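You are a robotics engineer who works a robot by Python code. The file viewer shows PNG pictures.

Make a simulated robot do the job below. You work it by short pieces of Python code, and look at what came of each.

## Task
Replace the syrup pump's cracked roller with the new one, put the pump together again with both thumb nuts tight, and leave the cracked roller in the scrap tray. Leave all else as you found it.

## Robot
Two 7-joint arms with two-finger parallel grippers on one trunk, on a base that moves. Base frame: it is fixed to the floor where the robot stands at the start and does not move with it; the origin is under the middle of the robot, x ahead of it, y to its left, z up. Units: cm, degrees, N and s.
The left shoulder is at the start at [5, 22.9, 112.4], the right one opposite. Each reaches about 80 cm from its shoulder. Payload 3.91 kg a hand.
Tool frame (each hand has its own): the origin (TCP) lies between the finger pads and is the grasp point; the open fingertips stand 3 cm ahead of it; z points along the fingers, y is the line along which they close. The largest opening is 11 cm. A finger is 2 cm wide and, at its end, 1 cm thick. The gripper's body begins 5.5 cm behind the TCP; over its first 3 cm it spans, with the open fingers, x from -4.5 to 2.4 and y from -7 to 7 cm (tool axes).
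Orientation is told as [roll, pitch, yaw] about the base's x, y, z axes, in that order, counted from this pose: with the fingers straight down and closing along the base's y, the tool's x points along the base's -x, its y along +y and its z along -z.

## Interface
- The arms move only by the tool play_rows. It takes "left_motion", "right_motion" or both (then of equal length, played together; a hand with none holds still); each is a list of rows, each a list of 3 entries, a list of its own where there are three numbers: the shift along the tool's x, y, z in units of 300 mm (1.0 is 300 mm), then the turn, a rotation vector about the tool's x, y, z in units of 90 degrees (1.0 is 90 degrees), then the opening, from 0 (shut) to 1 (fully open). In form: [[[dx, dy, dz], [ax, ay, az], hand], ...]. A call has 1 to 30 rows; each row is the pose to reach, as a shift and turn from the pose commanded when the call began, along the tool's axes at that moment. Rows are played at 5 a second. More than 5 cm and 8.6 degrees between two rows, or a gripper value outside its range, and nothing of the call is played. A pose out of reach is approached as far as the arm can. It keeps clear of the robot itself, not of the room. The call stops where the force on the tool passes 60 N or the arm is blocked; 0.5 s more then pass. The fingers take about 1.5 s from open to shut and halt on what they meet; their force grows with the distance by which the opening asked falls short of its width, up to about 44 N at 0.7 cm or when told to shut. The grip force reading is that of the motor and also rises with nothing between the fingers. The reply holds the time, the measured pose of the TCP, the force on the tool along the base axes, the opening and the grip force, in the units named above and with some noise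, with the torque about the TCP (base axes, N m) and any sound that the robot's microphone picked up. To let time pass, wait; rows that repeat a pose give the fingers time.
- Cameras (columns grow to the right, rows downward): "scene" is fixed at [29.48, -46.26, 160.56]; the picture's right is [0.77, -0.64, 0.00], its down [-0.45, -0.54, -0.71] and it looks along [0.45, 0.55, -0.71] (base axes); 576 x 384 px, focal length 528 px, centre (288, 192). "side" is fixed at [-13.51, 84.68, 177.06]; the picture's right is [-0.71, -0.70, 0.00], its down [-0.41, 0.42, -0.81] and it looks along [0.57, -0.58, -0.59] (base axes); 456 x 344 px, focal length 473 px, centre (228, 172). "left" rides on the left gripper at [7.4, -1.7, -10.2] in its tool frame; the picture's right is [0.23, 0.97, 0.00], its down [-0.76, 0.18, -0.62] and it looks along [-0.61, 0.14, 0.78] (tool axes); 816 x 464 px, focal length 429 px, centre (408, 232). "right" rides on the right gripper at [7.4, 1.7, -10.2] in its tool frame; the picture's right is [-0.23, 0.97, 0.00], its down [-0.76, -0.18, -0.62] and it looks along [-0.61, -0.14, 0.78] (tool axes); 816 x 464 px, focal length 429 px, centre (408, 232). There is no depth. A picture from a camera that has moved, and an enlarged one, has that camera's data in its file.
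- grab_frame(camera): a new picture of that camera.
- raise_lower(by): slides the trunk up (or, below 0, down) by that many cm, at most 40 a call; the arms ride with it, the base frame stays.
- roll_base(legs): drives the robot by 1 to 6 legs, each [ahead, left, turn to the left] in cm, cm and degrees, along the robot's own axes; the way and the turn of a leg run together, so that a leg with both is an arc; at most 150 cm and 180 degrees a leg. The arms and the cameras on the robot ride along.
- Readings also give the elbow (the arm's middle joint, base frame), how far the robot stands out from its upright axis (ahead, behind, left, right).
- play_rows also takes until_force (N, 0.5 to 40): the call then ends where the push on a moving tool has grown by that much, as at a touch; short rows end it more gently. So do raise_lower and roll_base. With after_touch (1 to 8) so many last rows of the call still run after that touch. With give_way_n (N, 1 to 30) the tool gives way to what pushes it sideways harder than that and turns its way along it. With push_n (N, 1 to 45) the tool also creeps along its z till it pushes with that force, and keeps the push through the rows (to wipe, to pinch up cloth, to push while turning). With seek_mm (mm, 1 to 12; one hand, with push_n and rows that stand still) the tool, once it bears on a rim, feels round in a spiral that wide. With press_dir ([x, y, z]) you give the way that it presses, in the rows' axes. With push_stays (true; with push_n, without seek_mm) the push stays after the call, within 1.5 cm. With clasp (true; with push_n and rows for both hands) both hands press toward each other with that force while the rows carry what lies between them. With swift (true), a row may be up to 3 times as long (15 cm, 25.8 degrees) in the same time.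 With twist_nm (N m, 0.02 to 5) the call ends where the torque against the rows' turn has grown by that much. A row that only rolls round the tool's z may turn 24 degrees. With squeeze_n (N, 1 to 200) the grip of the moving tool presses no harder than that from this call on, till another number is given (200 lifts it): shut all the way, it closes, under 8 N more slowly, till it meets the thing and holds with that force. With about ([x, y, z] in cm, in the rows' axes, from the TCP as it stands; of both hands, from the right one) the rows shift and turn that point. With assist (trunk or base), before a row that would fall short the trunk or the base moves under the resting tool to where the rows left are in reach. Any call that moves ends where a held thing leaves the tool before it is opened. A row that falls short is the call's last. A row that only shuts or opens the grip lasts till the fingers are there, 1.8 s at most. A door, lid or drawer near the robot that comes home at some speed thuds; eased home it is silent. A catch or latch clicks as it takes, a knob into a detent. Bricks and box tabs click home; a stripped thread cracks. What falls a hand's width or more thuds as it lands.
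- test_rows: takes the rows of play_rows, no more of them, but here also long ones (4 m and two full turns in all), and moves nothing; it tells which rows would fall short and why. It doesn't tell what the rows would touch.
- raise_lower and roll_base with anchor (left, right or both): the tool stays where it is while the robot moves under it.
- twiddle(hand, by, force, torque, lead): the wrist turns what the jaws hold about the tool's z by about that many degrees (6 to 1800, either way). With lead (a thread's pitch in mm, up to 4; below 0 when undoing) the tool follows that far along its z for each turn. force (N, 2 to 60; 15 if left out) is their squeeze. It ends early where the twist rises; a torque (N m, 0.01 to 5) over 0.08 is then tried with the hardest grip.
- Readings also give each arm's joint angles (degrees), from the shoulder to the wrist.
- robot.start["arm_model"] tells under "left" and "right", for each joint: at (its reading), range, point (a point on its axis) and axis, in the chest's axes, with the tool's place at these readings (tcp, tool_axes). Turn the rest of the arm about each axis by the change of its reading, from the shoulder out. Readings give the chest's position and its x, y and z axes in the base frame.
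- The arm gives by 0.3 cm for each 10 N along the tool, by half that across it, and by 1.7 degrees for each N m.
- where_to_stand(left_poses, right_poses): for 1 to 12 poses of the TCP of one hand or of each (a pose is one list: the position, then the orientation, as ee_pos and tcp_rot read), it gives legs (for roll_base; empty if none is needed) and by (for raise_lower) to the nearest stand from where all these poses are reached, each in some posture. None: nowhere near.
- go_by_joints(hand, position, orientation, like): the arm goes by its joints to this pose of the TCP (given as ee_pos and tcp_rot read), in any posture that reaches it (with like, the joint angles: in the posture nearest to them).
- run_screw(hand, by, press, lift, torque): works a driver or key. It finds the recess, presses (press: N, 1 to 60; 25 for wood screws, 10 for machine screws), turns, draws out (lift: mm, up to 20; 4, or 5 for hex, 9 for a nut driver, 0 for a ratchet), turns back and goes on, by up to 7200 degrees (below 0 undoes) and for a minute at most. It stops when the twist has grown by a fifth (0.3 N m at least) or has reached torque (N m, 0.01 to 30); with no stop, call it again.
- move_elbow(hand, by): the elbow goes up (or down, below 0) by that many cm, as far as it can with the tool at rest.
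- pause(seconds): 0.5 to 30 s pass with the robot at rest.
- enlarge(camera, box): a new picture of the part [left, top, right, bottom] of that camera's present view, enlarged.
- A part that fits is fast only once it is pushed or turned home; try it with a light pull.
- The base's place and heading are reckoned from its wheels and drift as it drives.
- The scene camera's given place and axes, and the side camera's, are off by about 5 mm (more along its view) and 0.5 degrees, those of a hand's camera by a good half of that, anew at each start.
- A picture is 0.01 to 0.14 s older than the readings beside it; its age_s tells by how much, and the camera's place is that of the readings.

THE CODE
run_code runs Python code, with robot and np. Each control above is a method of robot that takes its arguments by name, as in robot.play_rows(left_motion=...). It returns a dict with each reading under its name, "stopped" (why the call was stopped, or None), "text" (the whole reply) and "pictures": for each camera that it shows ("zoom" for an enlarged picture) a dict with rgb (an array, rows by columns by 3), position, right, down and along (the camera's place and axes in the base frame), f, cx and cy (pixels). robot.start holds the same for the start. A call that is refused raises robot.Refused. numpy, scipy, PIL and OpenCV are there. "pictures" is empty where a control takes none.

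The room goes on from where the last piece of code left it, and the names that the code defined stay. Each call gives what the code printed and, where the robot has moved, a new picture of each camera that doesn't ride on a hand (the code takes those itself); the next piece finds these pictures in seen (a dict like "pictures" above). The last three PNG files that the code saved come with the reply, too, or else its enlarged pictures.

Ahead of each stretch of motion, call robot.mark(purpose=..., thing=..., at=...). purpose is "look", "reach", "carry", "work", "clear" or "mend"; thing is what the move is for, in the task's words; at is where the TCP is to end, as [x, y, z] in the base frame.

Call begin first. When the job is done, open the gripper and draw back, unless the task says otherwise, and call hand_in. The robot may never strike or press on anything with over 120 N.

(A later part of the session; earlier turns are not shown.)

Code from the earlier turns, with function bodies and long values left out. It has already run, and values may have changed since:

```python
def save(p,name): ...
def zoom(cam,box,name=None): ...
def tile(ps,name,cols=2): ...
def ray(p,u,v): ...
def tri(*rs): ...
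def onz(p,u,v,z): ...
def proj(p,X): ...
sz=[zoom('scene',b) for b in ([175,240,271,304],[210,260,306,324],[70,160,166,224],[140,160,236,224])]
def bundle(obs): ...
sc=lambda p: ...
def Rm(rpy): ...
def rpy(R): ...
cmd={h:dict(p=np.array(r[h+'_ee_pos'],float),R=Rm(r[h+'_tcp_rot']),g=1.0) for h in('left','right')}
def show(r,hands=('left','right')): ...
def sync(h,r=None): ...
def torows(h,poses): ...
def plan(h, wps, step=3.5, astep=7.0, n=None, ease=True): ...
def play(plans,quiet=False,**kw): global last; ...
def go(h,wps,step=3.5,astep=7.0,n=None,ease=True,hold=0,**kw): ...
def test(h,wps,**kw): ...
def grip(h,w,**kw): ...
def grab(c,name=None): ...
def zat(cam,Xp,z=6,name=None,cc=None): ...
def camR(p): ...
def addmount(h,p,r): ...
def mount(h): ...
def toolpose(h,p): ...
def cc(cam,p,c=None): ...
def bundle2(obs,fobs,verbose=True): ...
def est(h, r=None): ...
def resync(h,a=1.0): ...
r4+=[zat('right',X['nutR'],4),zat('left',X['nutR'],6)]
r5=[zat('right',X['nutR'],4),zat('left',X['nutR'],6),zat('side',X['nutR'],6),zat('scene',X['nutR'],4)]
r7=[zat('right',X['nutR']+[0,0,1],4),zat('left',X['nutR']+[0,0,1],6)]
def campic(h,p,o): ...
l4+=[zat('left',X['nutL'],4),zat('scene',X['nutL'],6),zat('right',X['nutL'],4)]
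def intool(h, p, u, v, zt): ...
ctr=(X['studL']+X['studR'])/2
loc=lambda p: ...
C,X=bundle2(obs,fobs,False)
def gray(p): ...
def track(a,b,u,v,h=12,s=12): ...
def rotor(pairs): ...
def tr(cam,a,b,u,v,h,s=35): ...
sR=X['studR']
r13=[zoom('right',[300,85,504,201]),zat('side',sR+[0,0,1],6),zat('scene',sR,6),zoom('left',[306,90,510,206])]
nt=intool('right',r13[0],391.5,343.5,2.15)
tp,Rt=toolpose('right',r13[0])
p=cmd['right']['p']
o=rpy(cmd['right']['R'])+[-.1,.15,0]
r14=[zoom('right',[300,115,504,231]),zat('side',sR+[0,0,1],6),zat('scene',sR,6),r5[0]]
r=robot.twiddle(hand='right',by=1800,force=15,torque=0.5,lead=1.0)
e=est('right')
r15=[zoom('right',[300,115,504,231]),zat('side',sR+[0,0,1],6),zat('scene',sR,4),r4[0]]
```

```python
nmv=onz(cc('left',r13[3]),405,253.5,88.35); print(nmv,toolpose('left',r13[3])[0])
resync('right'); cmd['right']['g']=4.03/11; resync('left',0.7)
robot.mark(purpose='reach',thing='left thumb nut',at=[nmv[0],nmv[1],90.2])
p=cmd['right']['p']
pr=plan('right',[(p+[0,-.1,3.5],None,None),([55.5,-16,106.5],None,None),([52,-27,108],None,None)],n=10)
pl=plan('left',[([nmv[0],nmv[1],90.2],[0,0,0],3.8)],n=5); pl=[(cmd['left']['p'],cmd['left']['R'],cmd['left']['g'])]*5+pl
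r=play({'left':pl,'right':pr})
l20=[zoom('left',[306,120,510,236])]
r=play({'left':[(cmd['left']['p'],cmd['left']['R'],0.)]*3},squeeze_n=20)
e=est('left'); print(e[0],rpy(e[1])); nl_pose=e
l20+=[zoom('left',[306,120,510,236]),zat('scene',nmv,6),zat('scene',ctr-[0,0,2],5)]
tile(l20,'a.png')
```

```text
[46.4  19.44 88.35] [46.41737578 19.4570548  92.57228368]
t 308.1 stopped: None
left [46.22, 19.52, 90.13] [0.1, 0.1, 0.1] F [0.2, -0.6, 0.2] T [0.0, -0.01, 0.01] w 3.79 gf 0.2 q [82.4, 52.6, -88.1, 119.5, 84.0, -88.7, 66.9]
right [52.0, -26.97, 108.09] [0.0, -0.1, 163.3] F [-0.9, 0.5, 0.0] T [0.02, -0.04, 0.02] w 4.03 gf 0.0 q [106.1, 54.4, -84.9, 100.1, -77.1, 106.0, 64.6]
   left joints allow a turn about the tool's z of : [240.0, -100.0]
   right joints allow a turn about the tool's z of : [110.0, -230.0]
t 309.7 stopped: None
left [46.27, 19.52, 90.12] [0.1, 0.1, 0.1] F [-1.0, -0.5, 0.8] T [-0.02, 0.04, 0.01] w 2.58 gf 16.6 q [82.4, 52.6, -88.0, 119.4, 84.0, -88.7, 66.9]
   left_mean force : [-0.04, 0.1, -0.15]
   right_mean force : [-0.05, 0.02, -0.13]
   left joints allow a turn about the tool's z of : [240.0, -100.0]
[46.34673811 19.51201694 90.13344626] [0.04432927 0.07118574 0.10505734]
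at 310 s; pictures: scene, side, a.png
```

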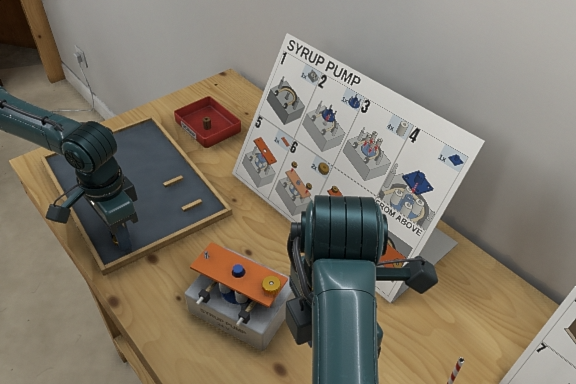

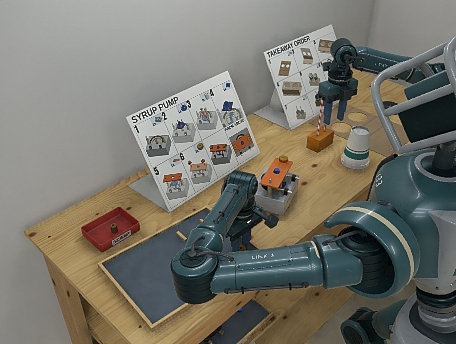

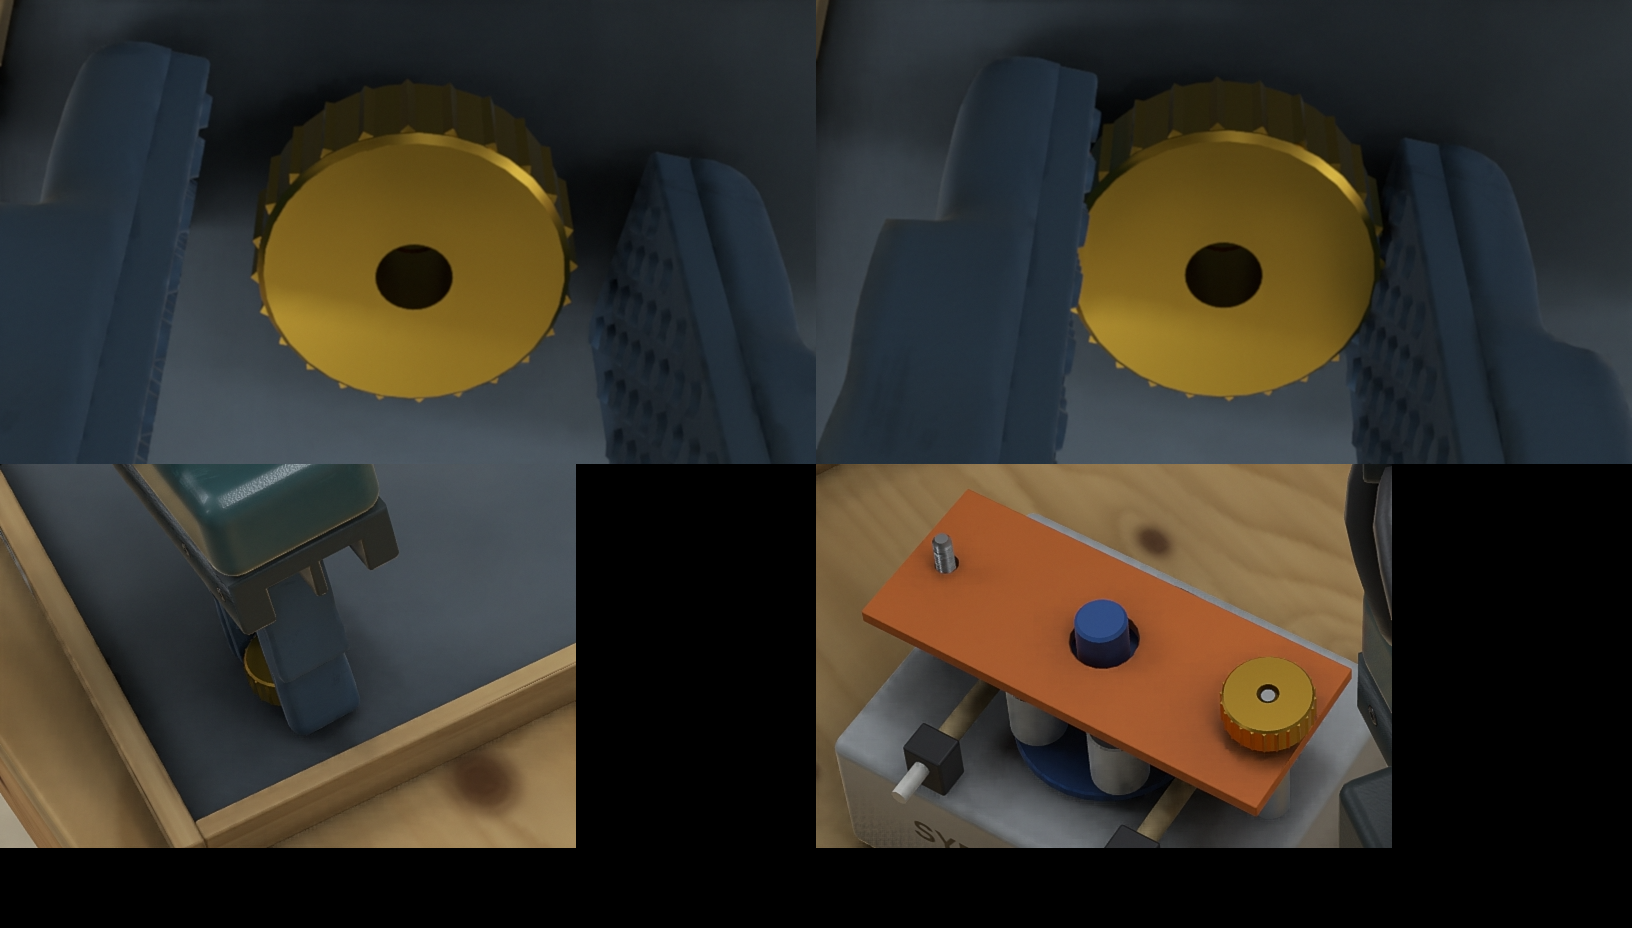

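```python
ntl=intool('left',l20[1],408,275,1.82); print(ntl)
resync('left',0.5)
oL=[0,0,75]; sL=np.array([53.12,0.59,97.18]); tg=sL-Rm(oL)@np.array([ntl[0],ntl[1],0]); print(tg)
robot.mark(purpose='carry',thing='left thumb nut',at=[tg[0],tg[1],99.5])
p=cmd['left']['p']
r=go('left',[(p+[0,-.3,5],[0,0,6],0),([49,12,102],[0,0,38],0),([52.7,1.8,103.8],[0,0,72],0),([tg[0],tg[1],101.2],oL,0)],step=3)
e=est('left'); print(e[0],rpy(e[1]))
l21=[zoom('left',[306,90,510,206]),zat('scene',sL+[0,0,1],6),zat('side',sL+[0,0,1],6)]
tile(l21,'a.png')
```

```text
[-0.033  0.016  1.82 ]
[53.12691378  0.55398334 97.18      ]
t 313.5 stopped: None
left [53.1, 0.51, 101.39] [0.0, 0.0, 75.2] F [-0.1, 1.6, -0.8] T [0.03, 0.02, 0.02] w 2.58 gf 16.7 q [97.7, 14.2, -86.0, 87.1, 97.2, -96.2, 148.7]
   left joints allow a turn about the tool's z of : [320.0, -20.0]
[ 53.12168873   0.45838244 101.37968134] [ 3.60552877e-02 -1.80858362e-02  7.51653319e+01]
at 313 s; pictures: scene, side, a.png
```

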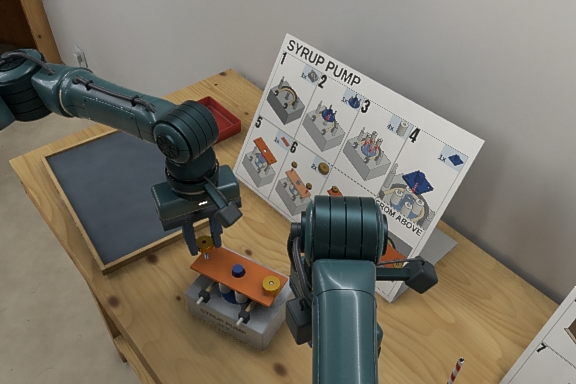

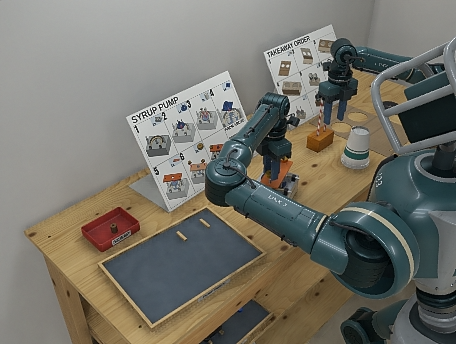

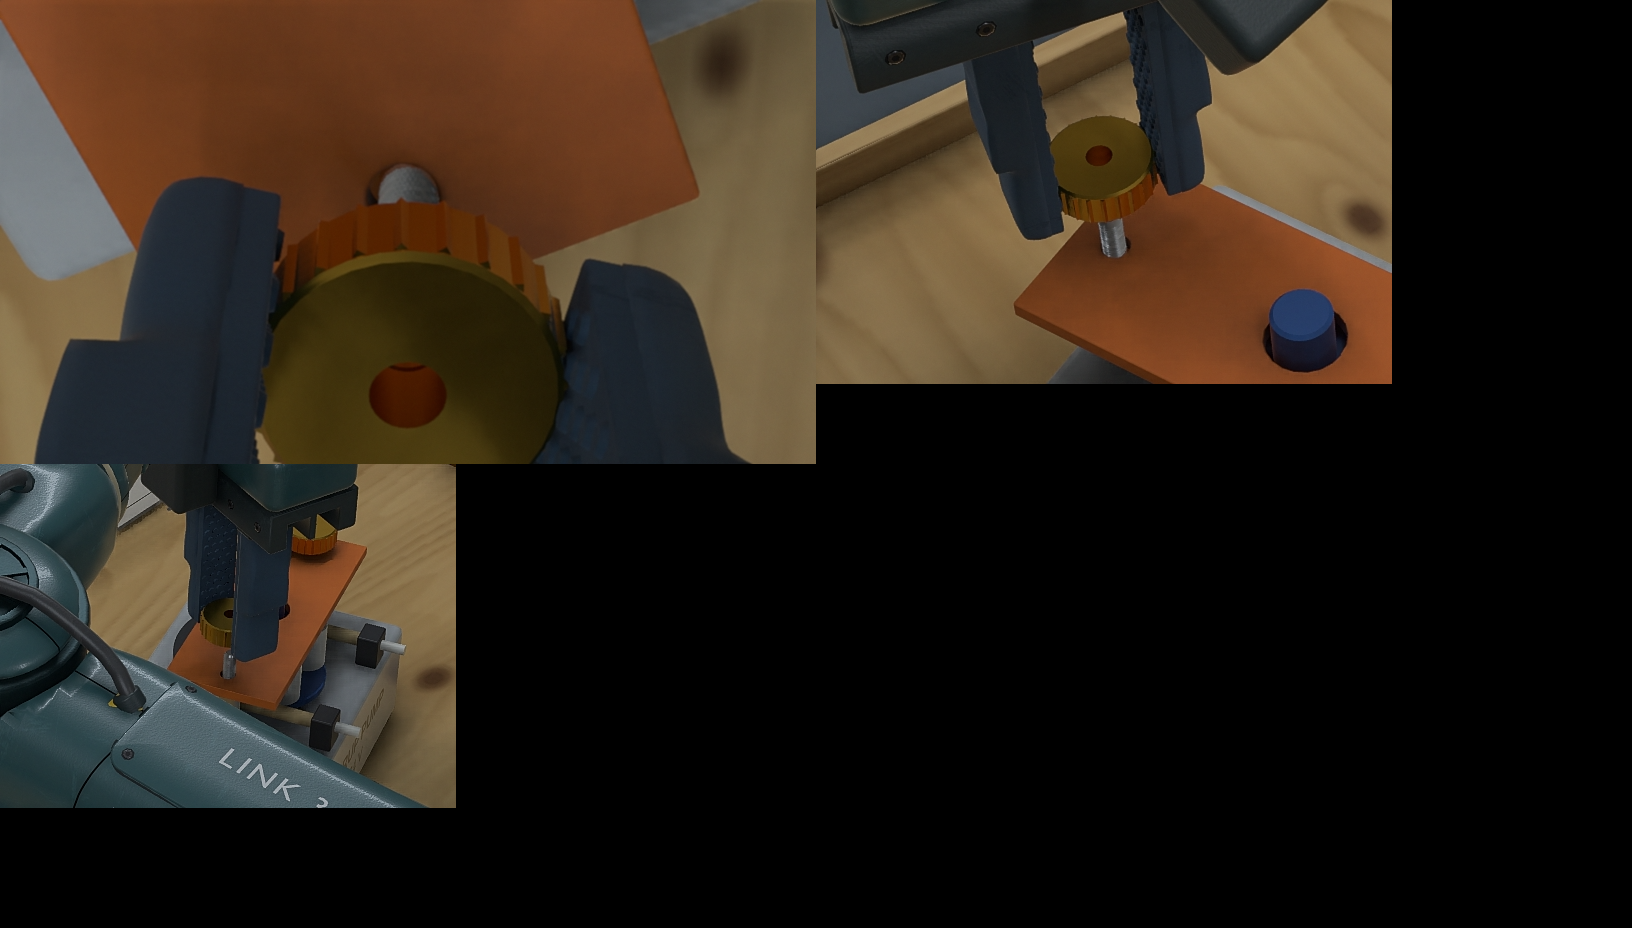

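```python
h=tri(ray(cc('scene',l21[1]),1099-816,155.5),ray(cc('side',l21[2]),230.5,614-464)); print(h,h[0]-X['studL'])
tp,Rt=toolpose('left',l21[0]); w=onz(cc('left',l21[0]),408.5,195,95.86); st=Rt.T@(w-tp); print(w,st,'move',Rt@np.r_[(st-ntl)[:2],0])
```

```text
(array([53.13,  0.69, 99.45]), [0.0, 0.0]) [0.05402371 0.09888064 2.27475826]
[53.11  0.42 95.86] [-7.50699969e-04  2.87211292e-02  5.50940477e+00] move [-2.05708129e-02 -2.79049479e-02 -4.33436018e-06]
at 313 s; pictures: none, as the robot has not moved
```

```python
p=cmd['left']['p']
r=go('left',[(p+[-.04,-.05,-.6],None,0),(p+[-.04,-.05,-2.3],None,0)],n=14,ease=False,until_force=4)
e=est('left'); print(e[0],rpy(e[1]))
l22=[zoom('left',[306,120,510,236]),zat('scene',sL+[0,0,1],6)]
tile(l22,'a.png')
```

```text
t 316.5 stopped: stopped in row 13 (left hand): the force on the tool changed by as much as was asked; the commanded pose now lies on the row's line, as far along as the tool got
left [53.11, 0.51, 99.53] [0.0, 0.0, 74.8] F [-0.9, 0.4, 0.1] T [-0.01, 0.0, -0.01] w 2.58 gf 16.2 q [95.9, 14.3, -86.8, 87.9, 95.6, -94.8, 148.8]
   left joints allow a turn about the tool's z of : [320.0, -20.0]
   stopped in row 13 (left hand) : the force on the tool changed by as much as was asked; the commanded pose now lies on the row's line, as far along as the tool got
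[53.12412976  0.46862022 99.56685082] [-9.09151145e-03 -6.39956673e-03  7.48108226e+01]
at 316 s; pictures: scene, side, a.png
```

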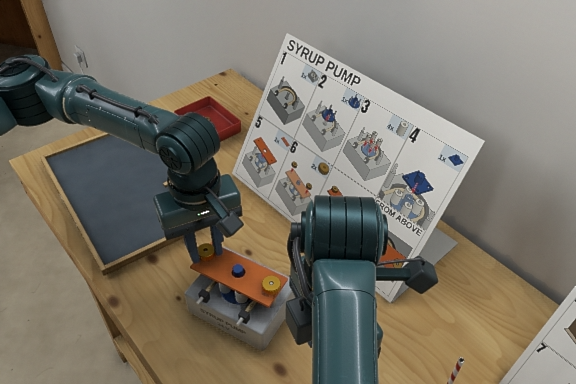

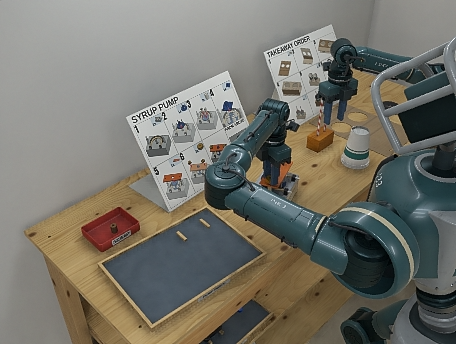

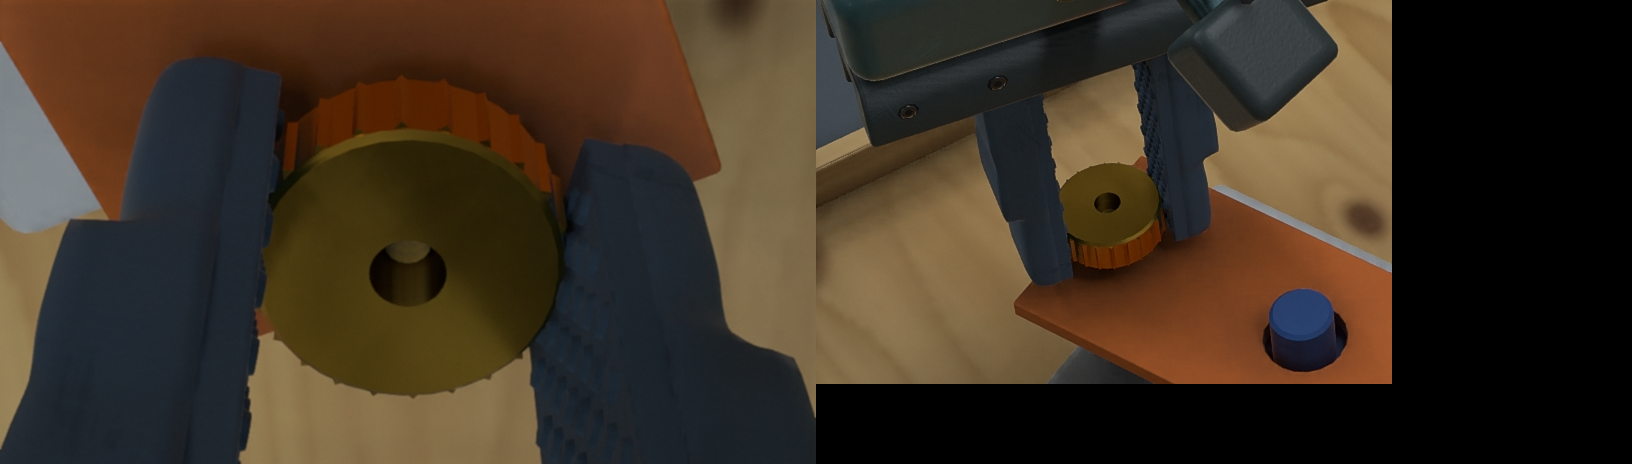

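```python
robot.mark(purpose='work',thing='left thumb nut',at=[53.12,0.5,99.15])
r=robot.twiddle(hand='left',by=1800,force=15,torque=0.5,lead=1.0); last=r; show(r,['left'])
e=est('left'); print(e[0],rpy(e[1]))
l23=[zoom('left',[306,120,510,236]),l4[0],zat('scene',sL,5),zat('side',sL+[0,0,1],6)]
tile(l23,'a.png')
```

```text
t 385.1 stopped: the twist at the wrist rose to the torque asked for
left [53.12, 0.57, 99.2] [-0.1, -0.7, -47.3] F [0.5, -0.1, -0.6] T [-0.02, 0.01, -0.02] w 4.02 gf 0.1 q [75.2, 9.0, -60.3, 88.7, 72.7, -115.4, 24.4]
   left_mean force : [0.11, 0.03, 0.08]
   right_mean force : [0.04, -0.02, -0.18]
   fingers rolled : 1494.0
   strokes : 12
[53.21326917  0.52244912 99.22532417] [ -0.05356105  -0.69414097 -47.27705874]
at 385 s; pictures: scene, side, a.png
```

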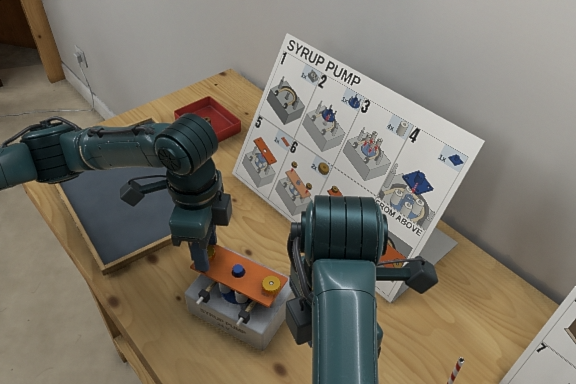

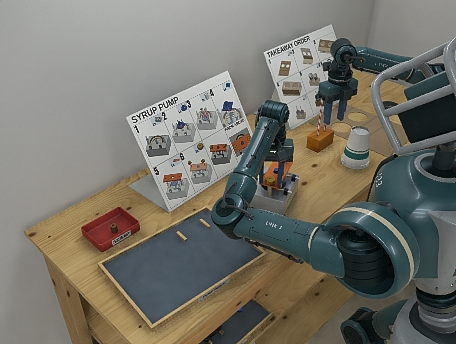

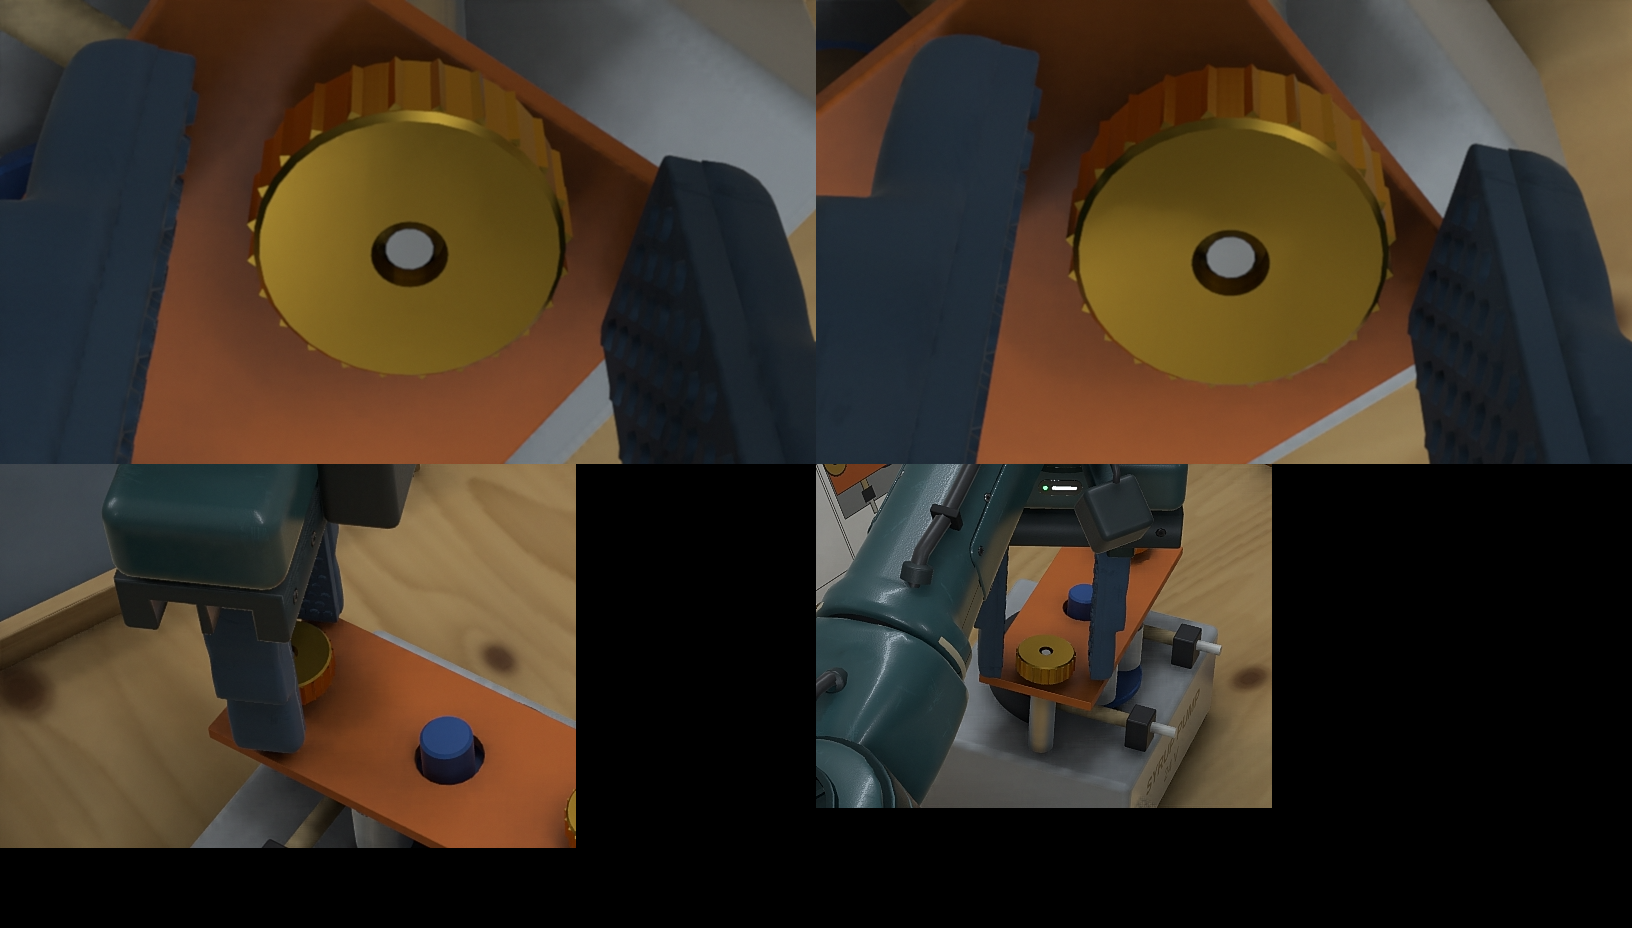

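```python
resync('left'); cmd['left']['g']=4.02/11
robot.mark(purpose='clear',thing='left thumb nut',at=[43,16,112])
p=cmd['left']['p']
r=go('left',[(p+[0,.1,3.5],[0,-.7,-47],4.6),([49,7,108],[0,0,-42],8),([43,16,112],[0,0,-35],11)],step=3)
f1=zoom('scene',[175,240,271,304]); f2=zoom('scene',[210,260,306,324])
tile([f1,sz[0],f2,sz[1]],'a.png')
print(track(sz[0],f1,185,70,h=35,s=12),track(sz[1],f2,368,138,h=35,s=12),track(sz[0],f1,378,172,h=25,s=12))
tile([zoom('scene',[160,90,256,154]),zoom('scene',[175,230,310,360])],'b.png')
```

```text
t 387.7 stopped: None
left [42.98, 16.05, 112.06] [0.1, -0.2, -34.9] F [0.2, 0.1, 0.6] T [-0.04, 0.0, 0.0] w 10.78 gf 0.0 q [113.5, 44.8, -80.5, 115.0, 116.8, -105.4, 40.5]
   left joints allow a turn about the tool's z of : [210.0, -140.0]
(array([ 0.31956393, -0.61996496]), np.float32(0.96310484)) (array([-0.08366742, -0.0947681 ]), np.float32(0.9961019)) (array([-0.27953795, -2.96688662]), np.float32(0.9945657))
at 388 s; pictures: scene, side, a.png, b.png
```

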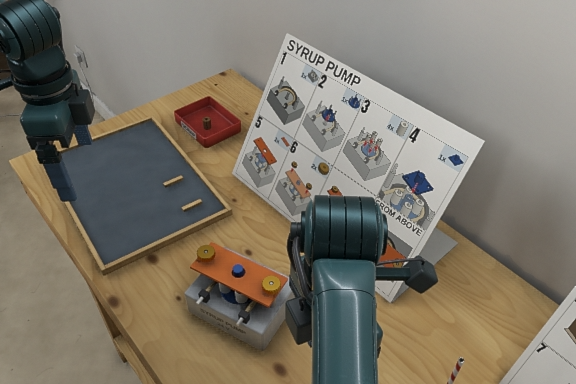

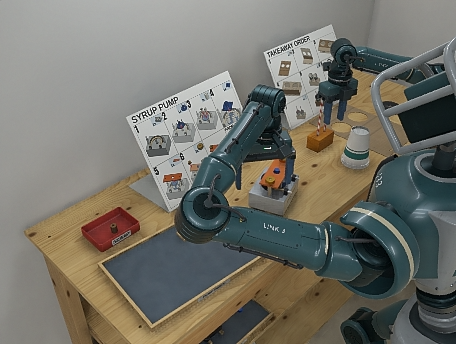

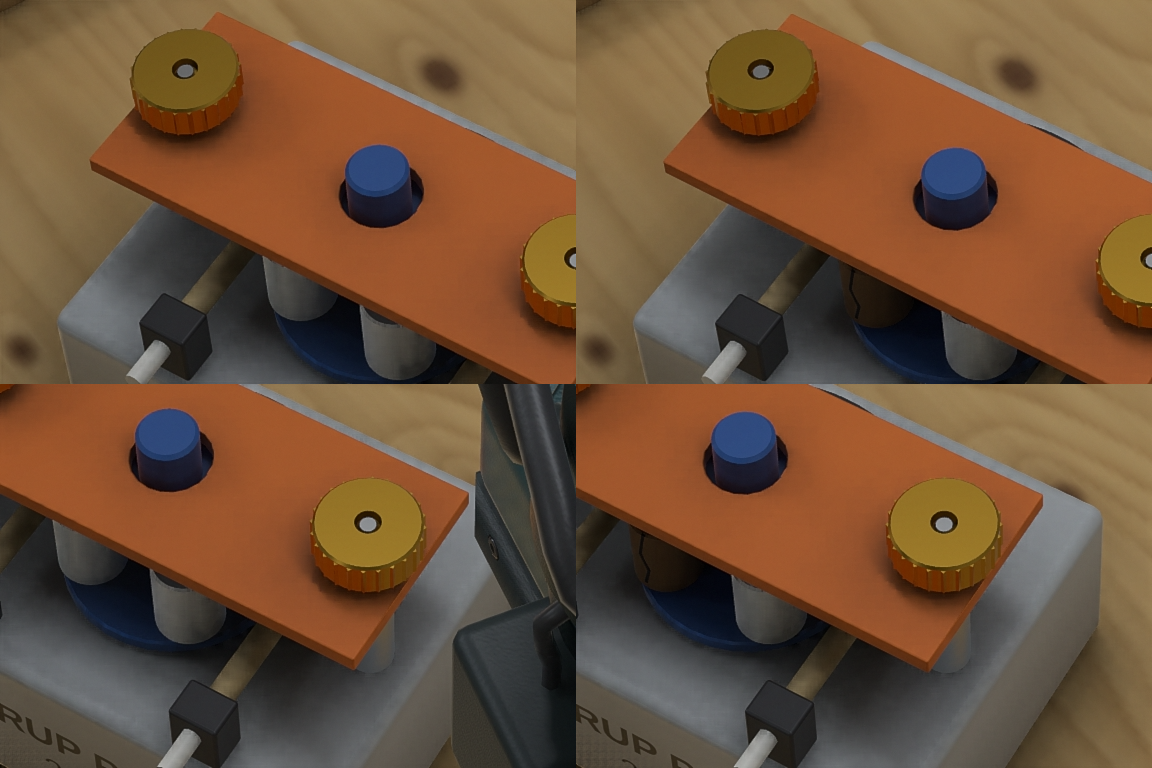

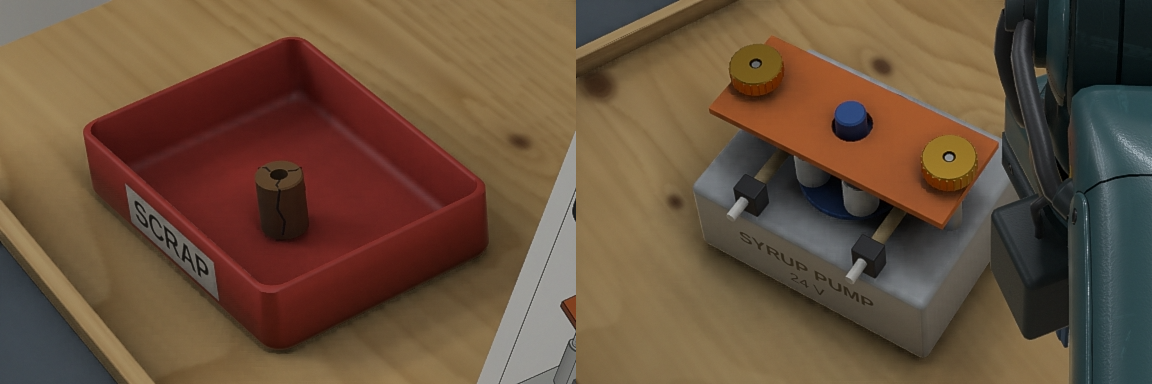

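Request:
hand_in()

```text
Handed in.
```

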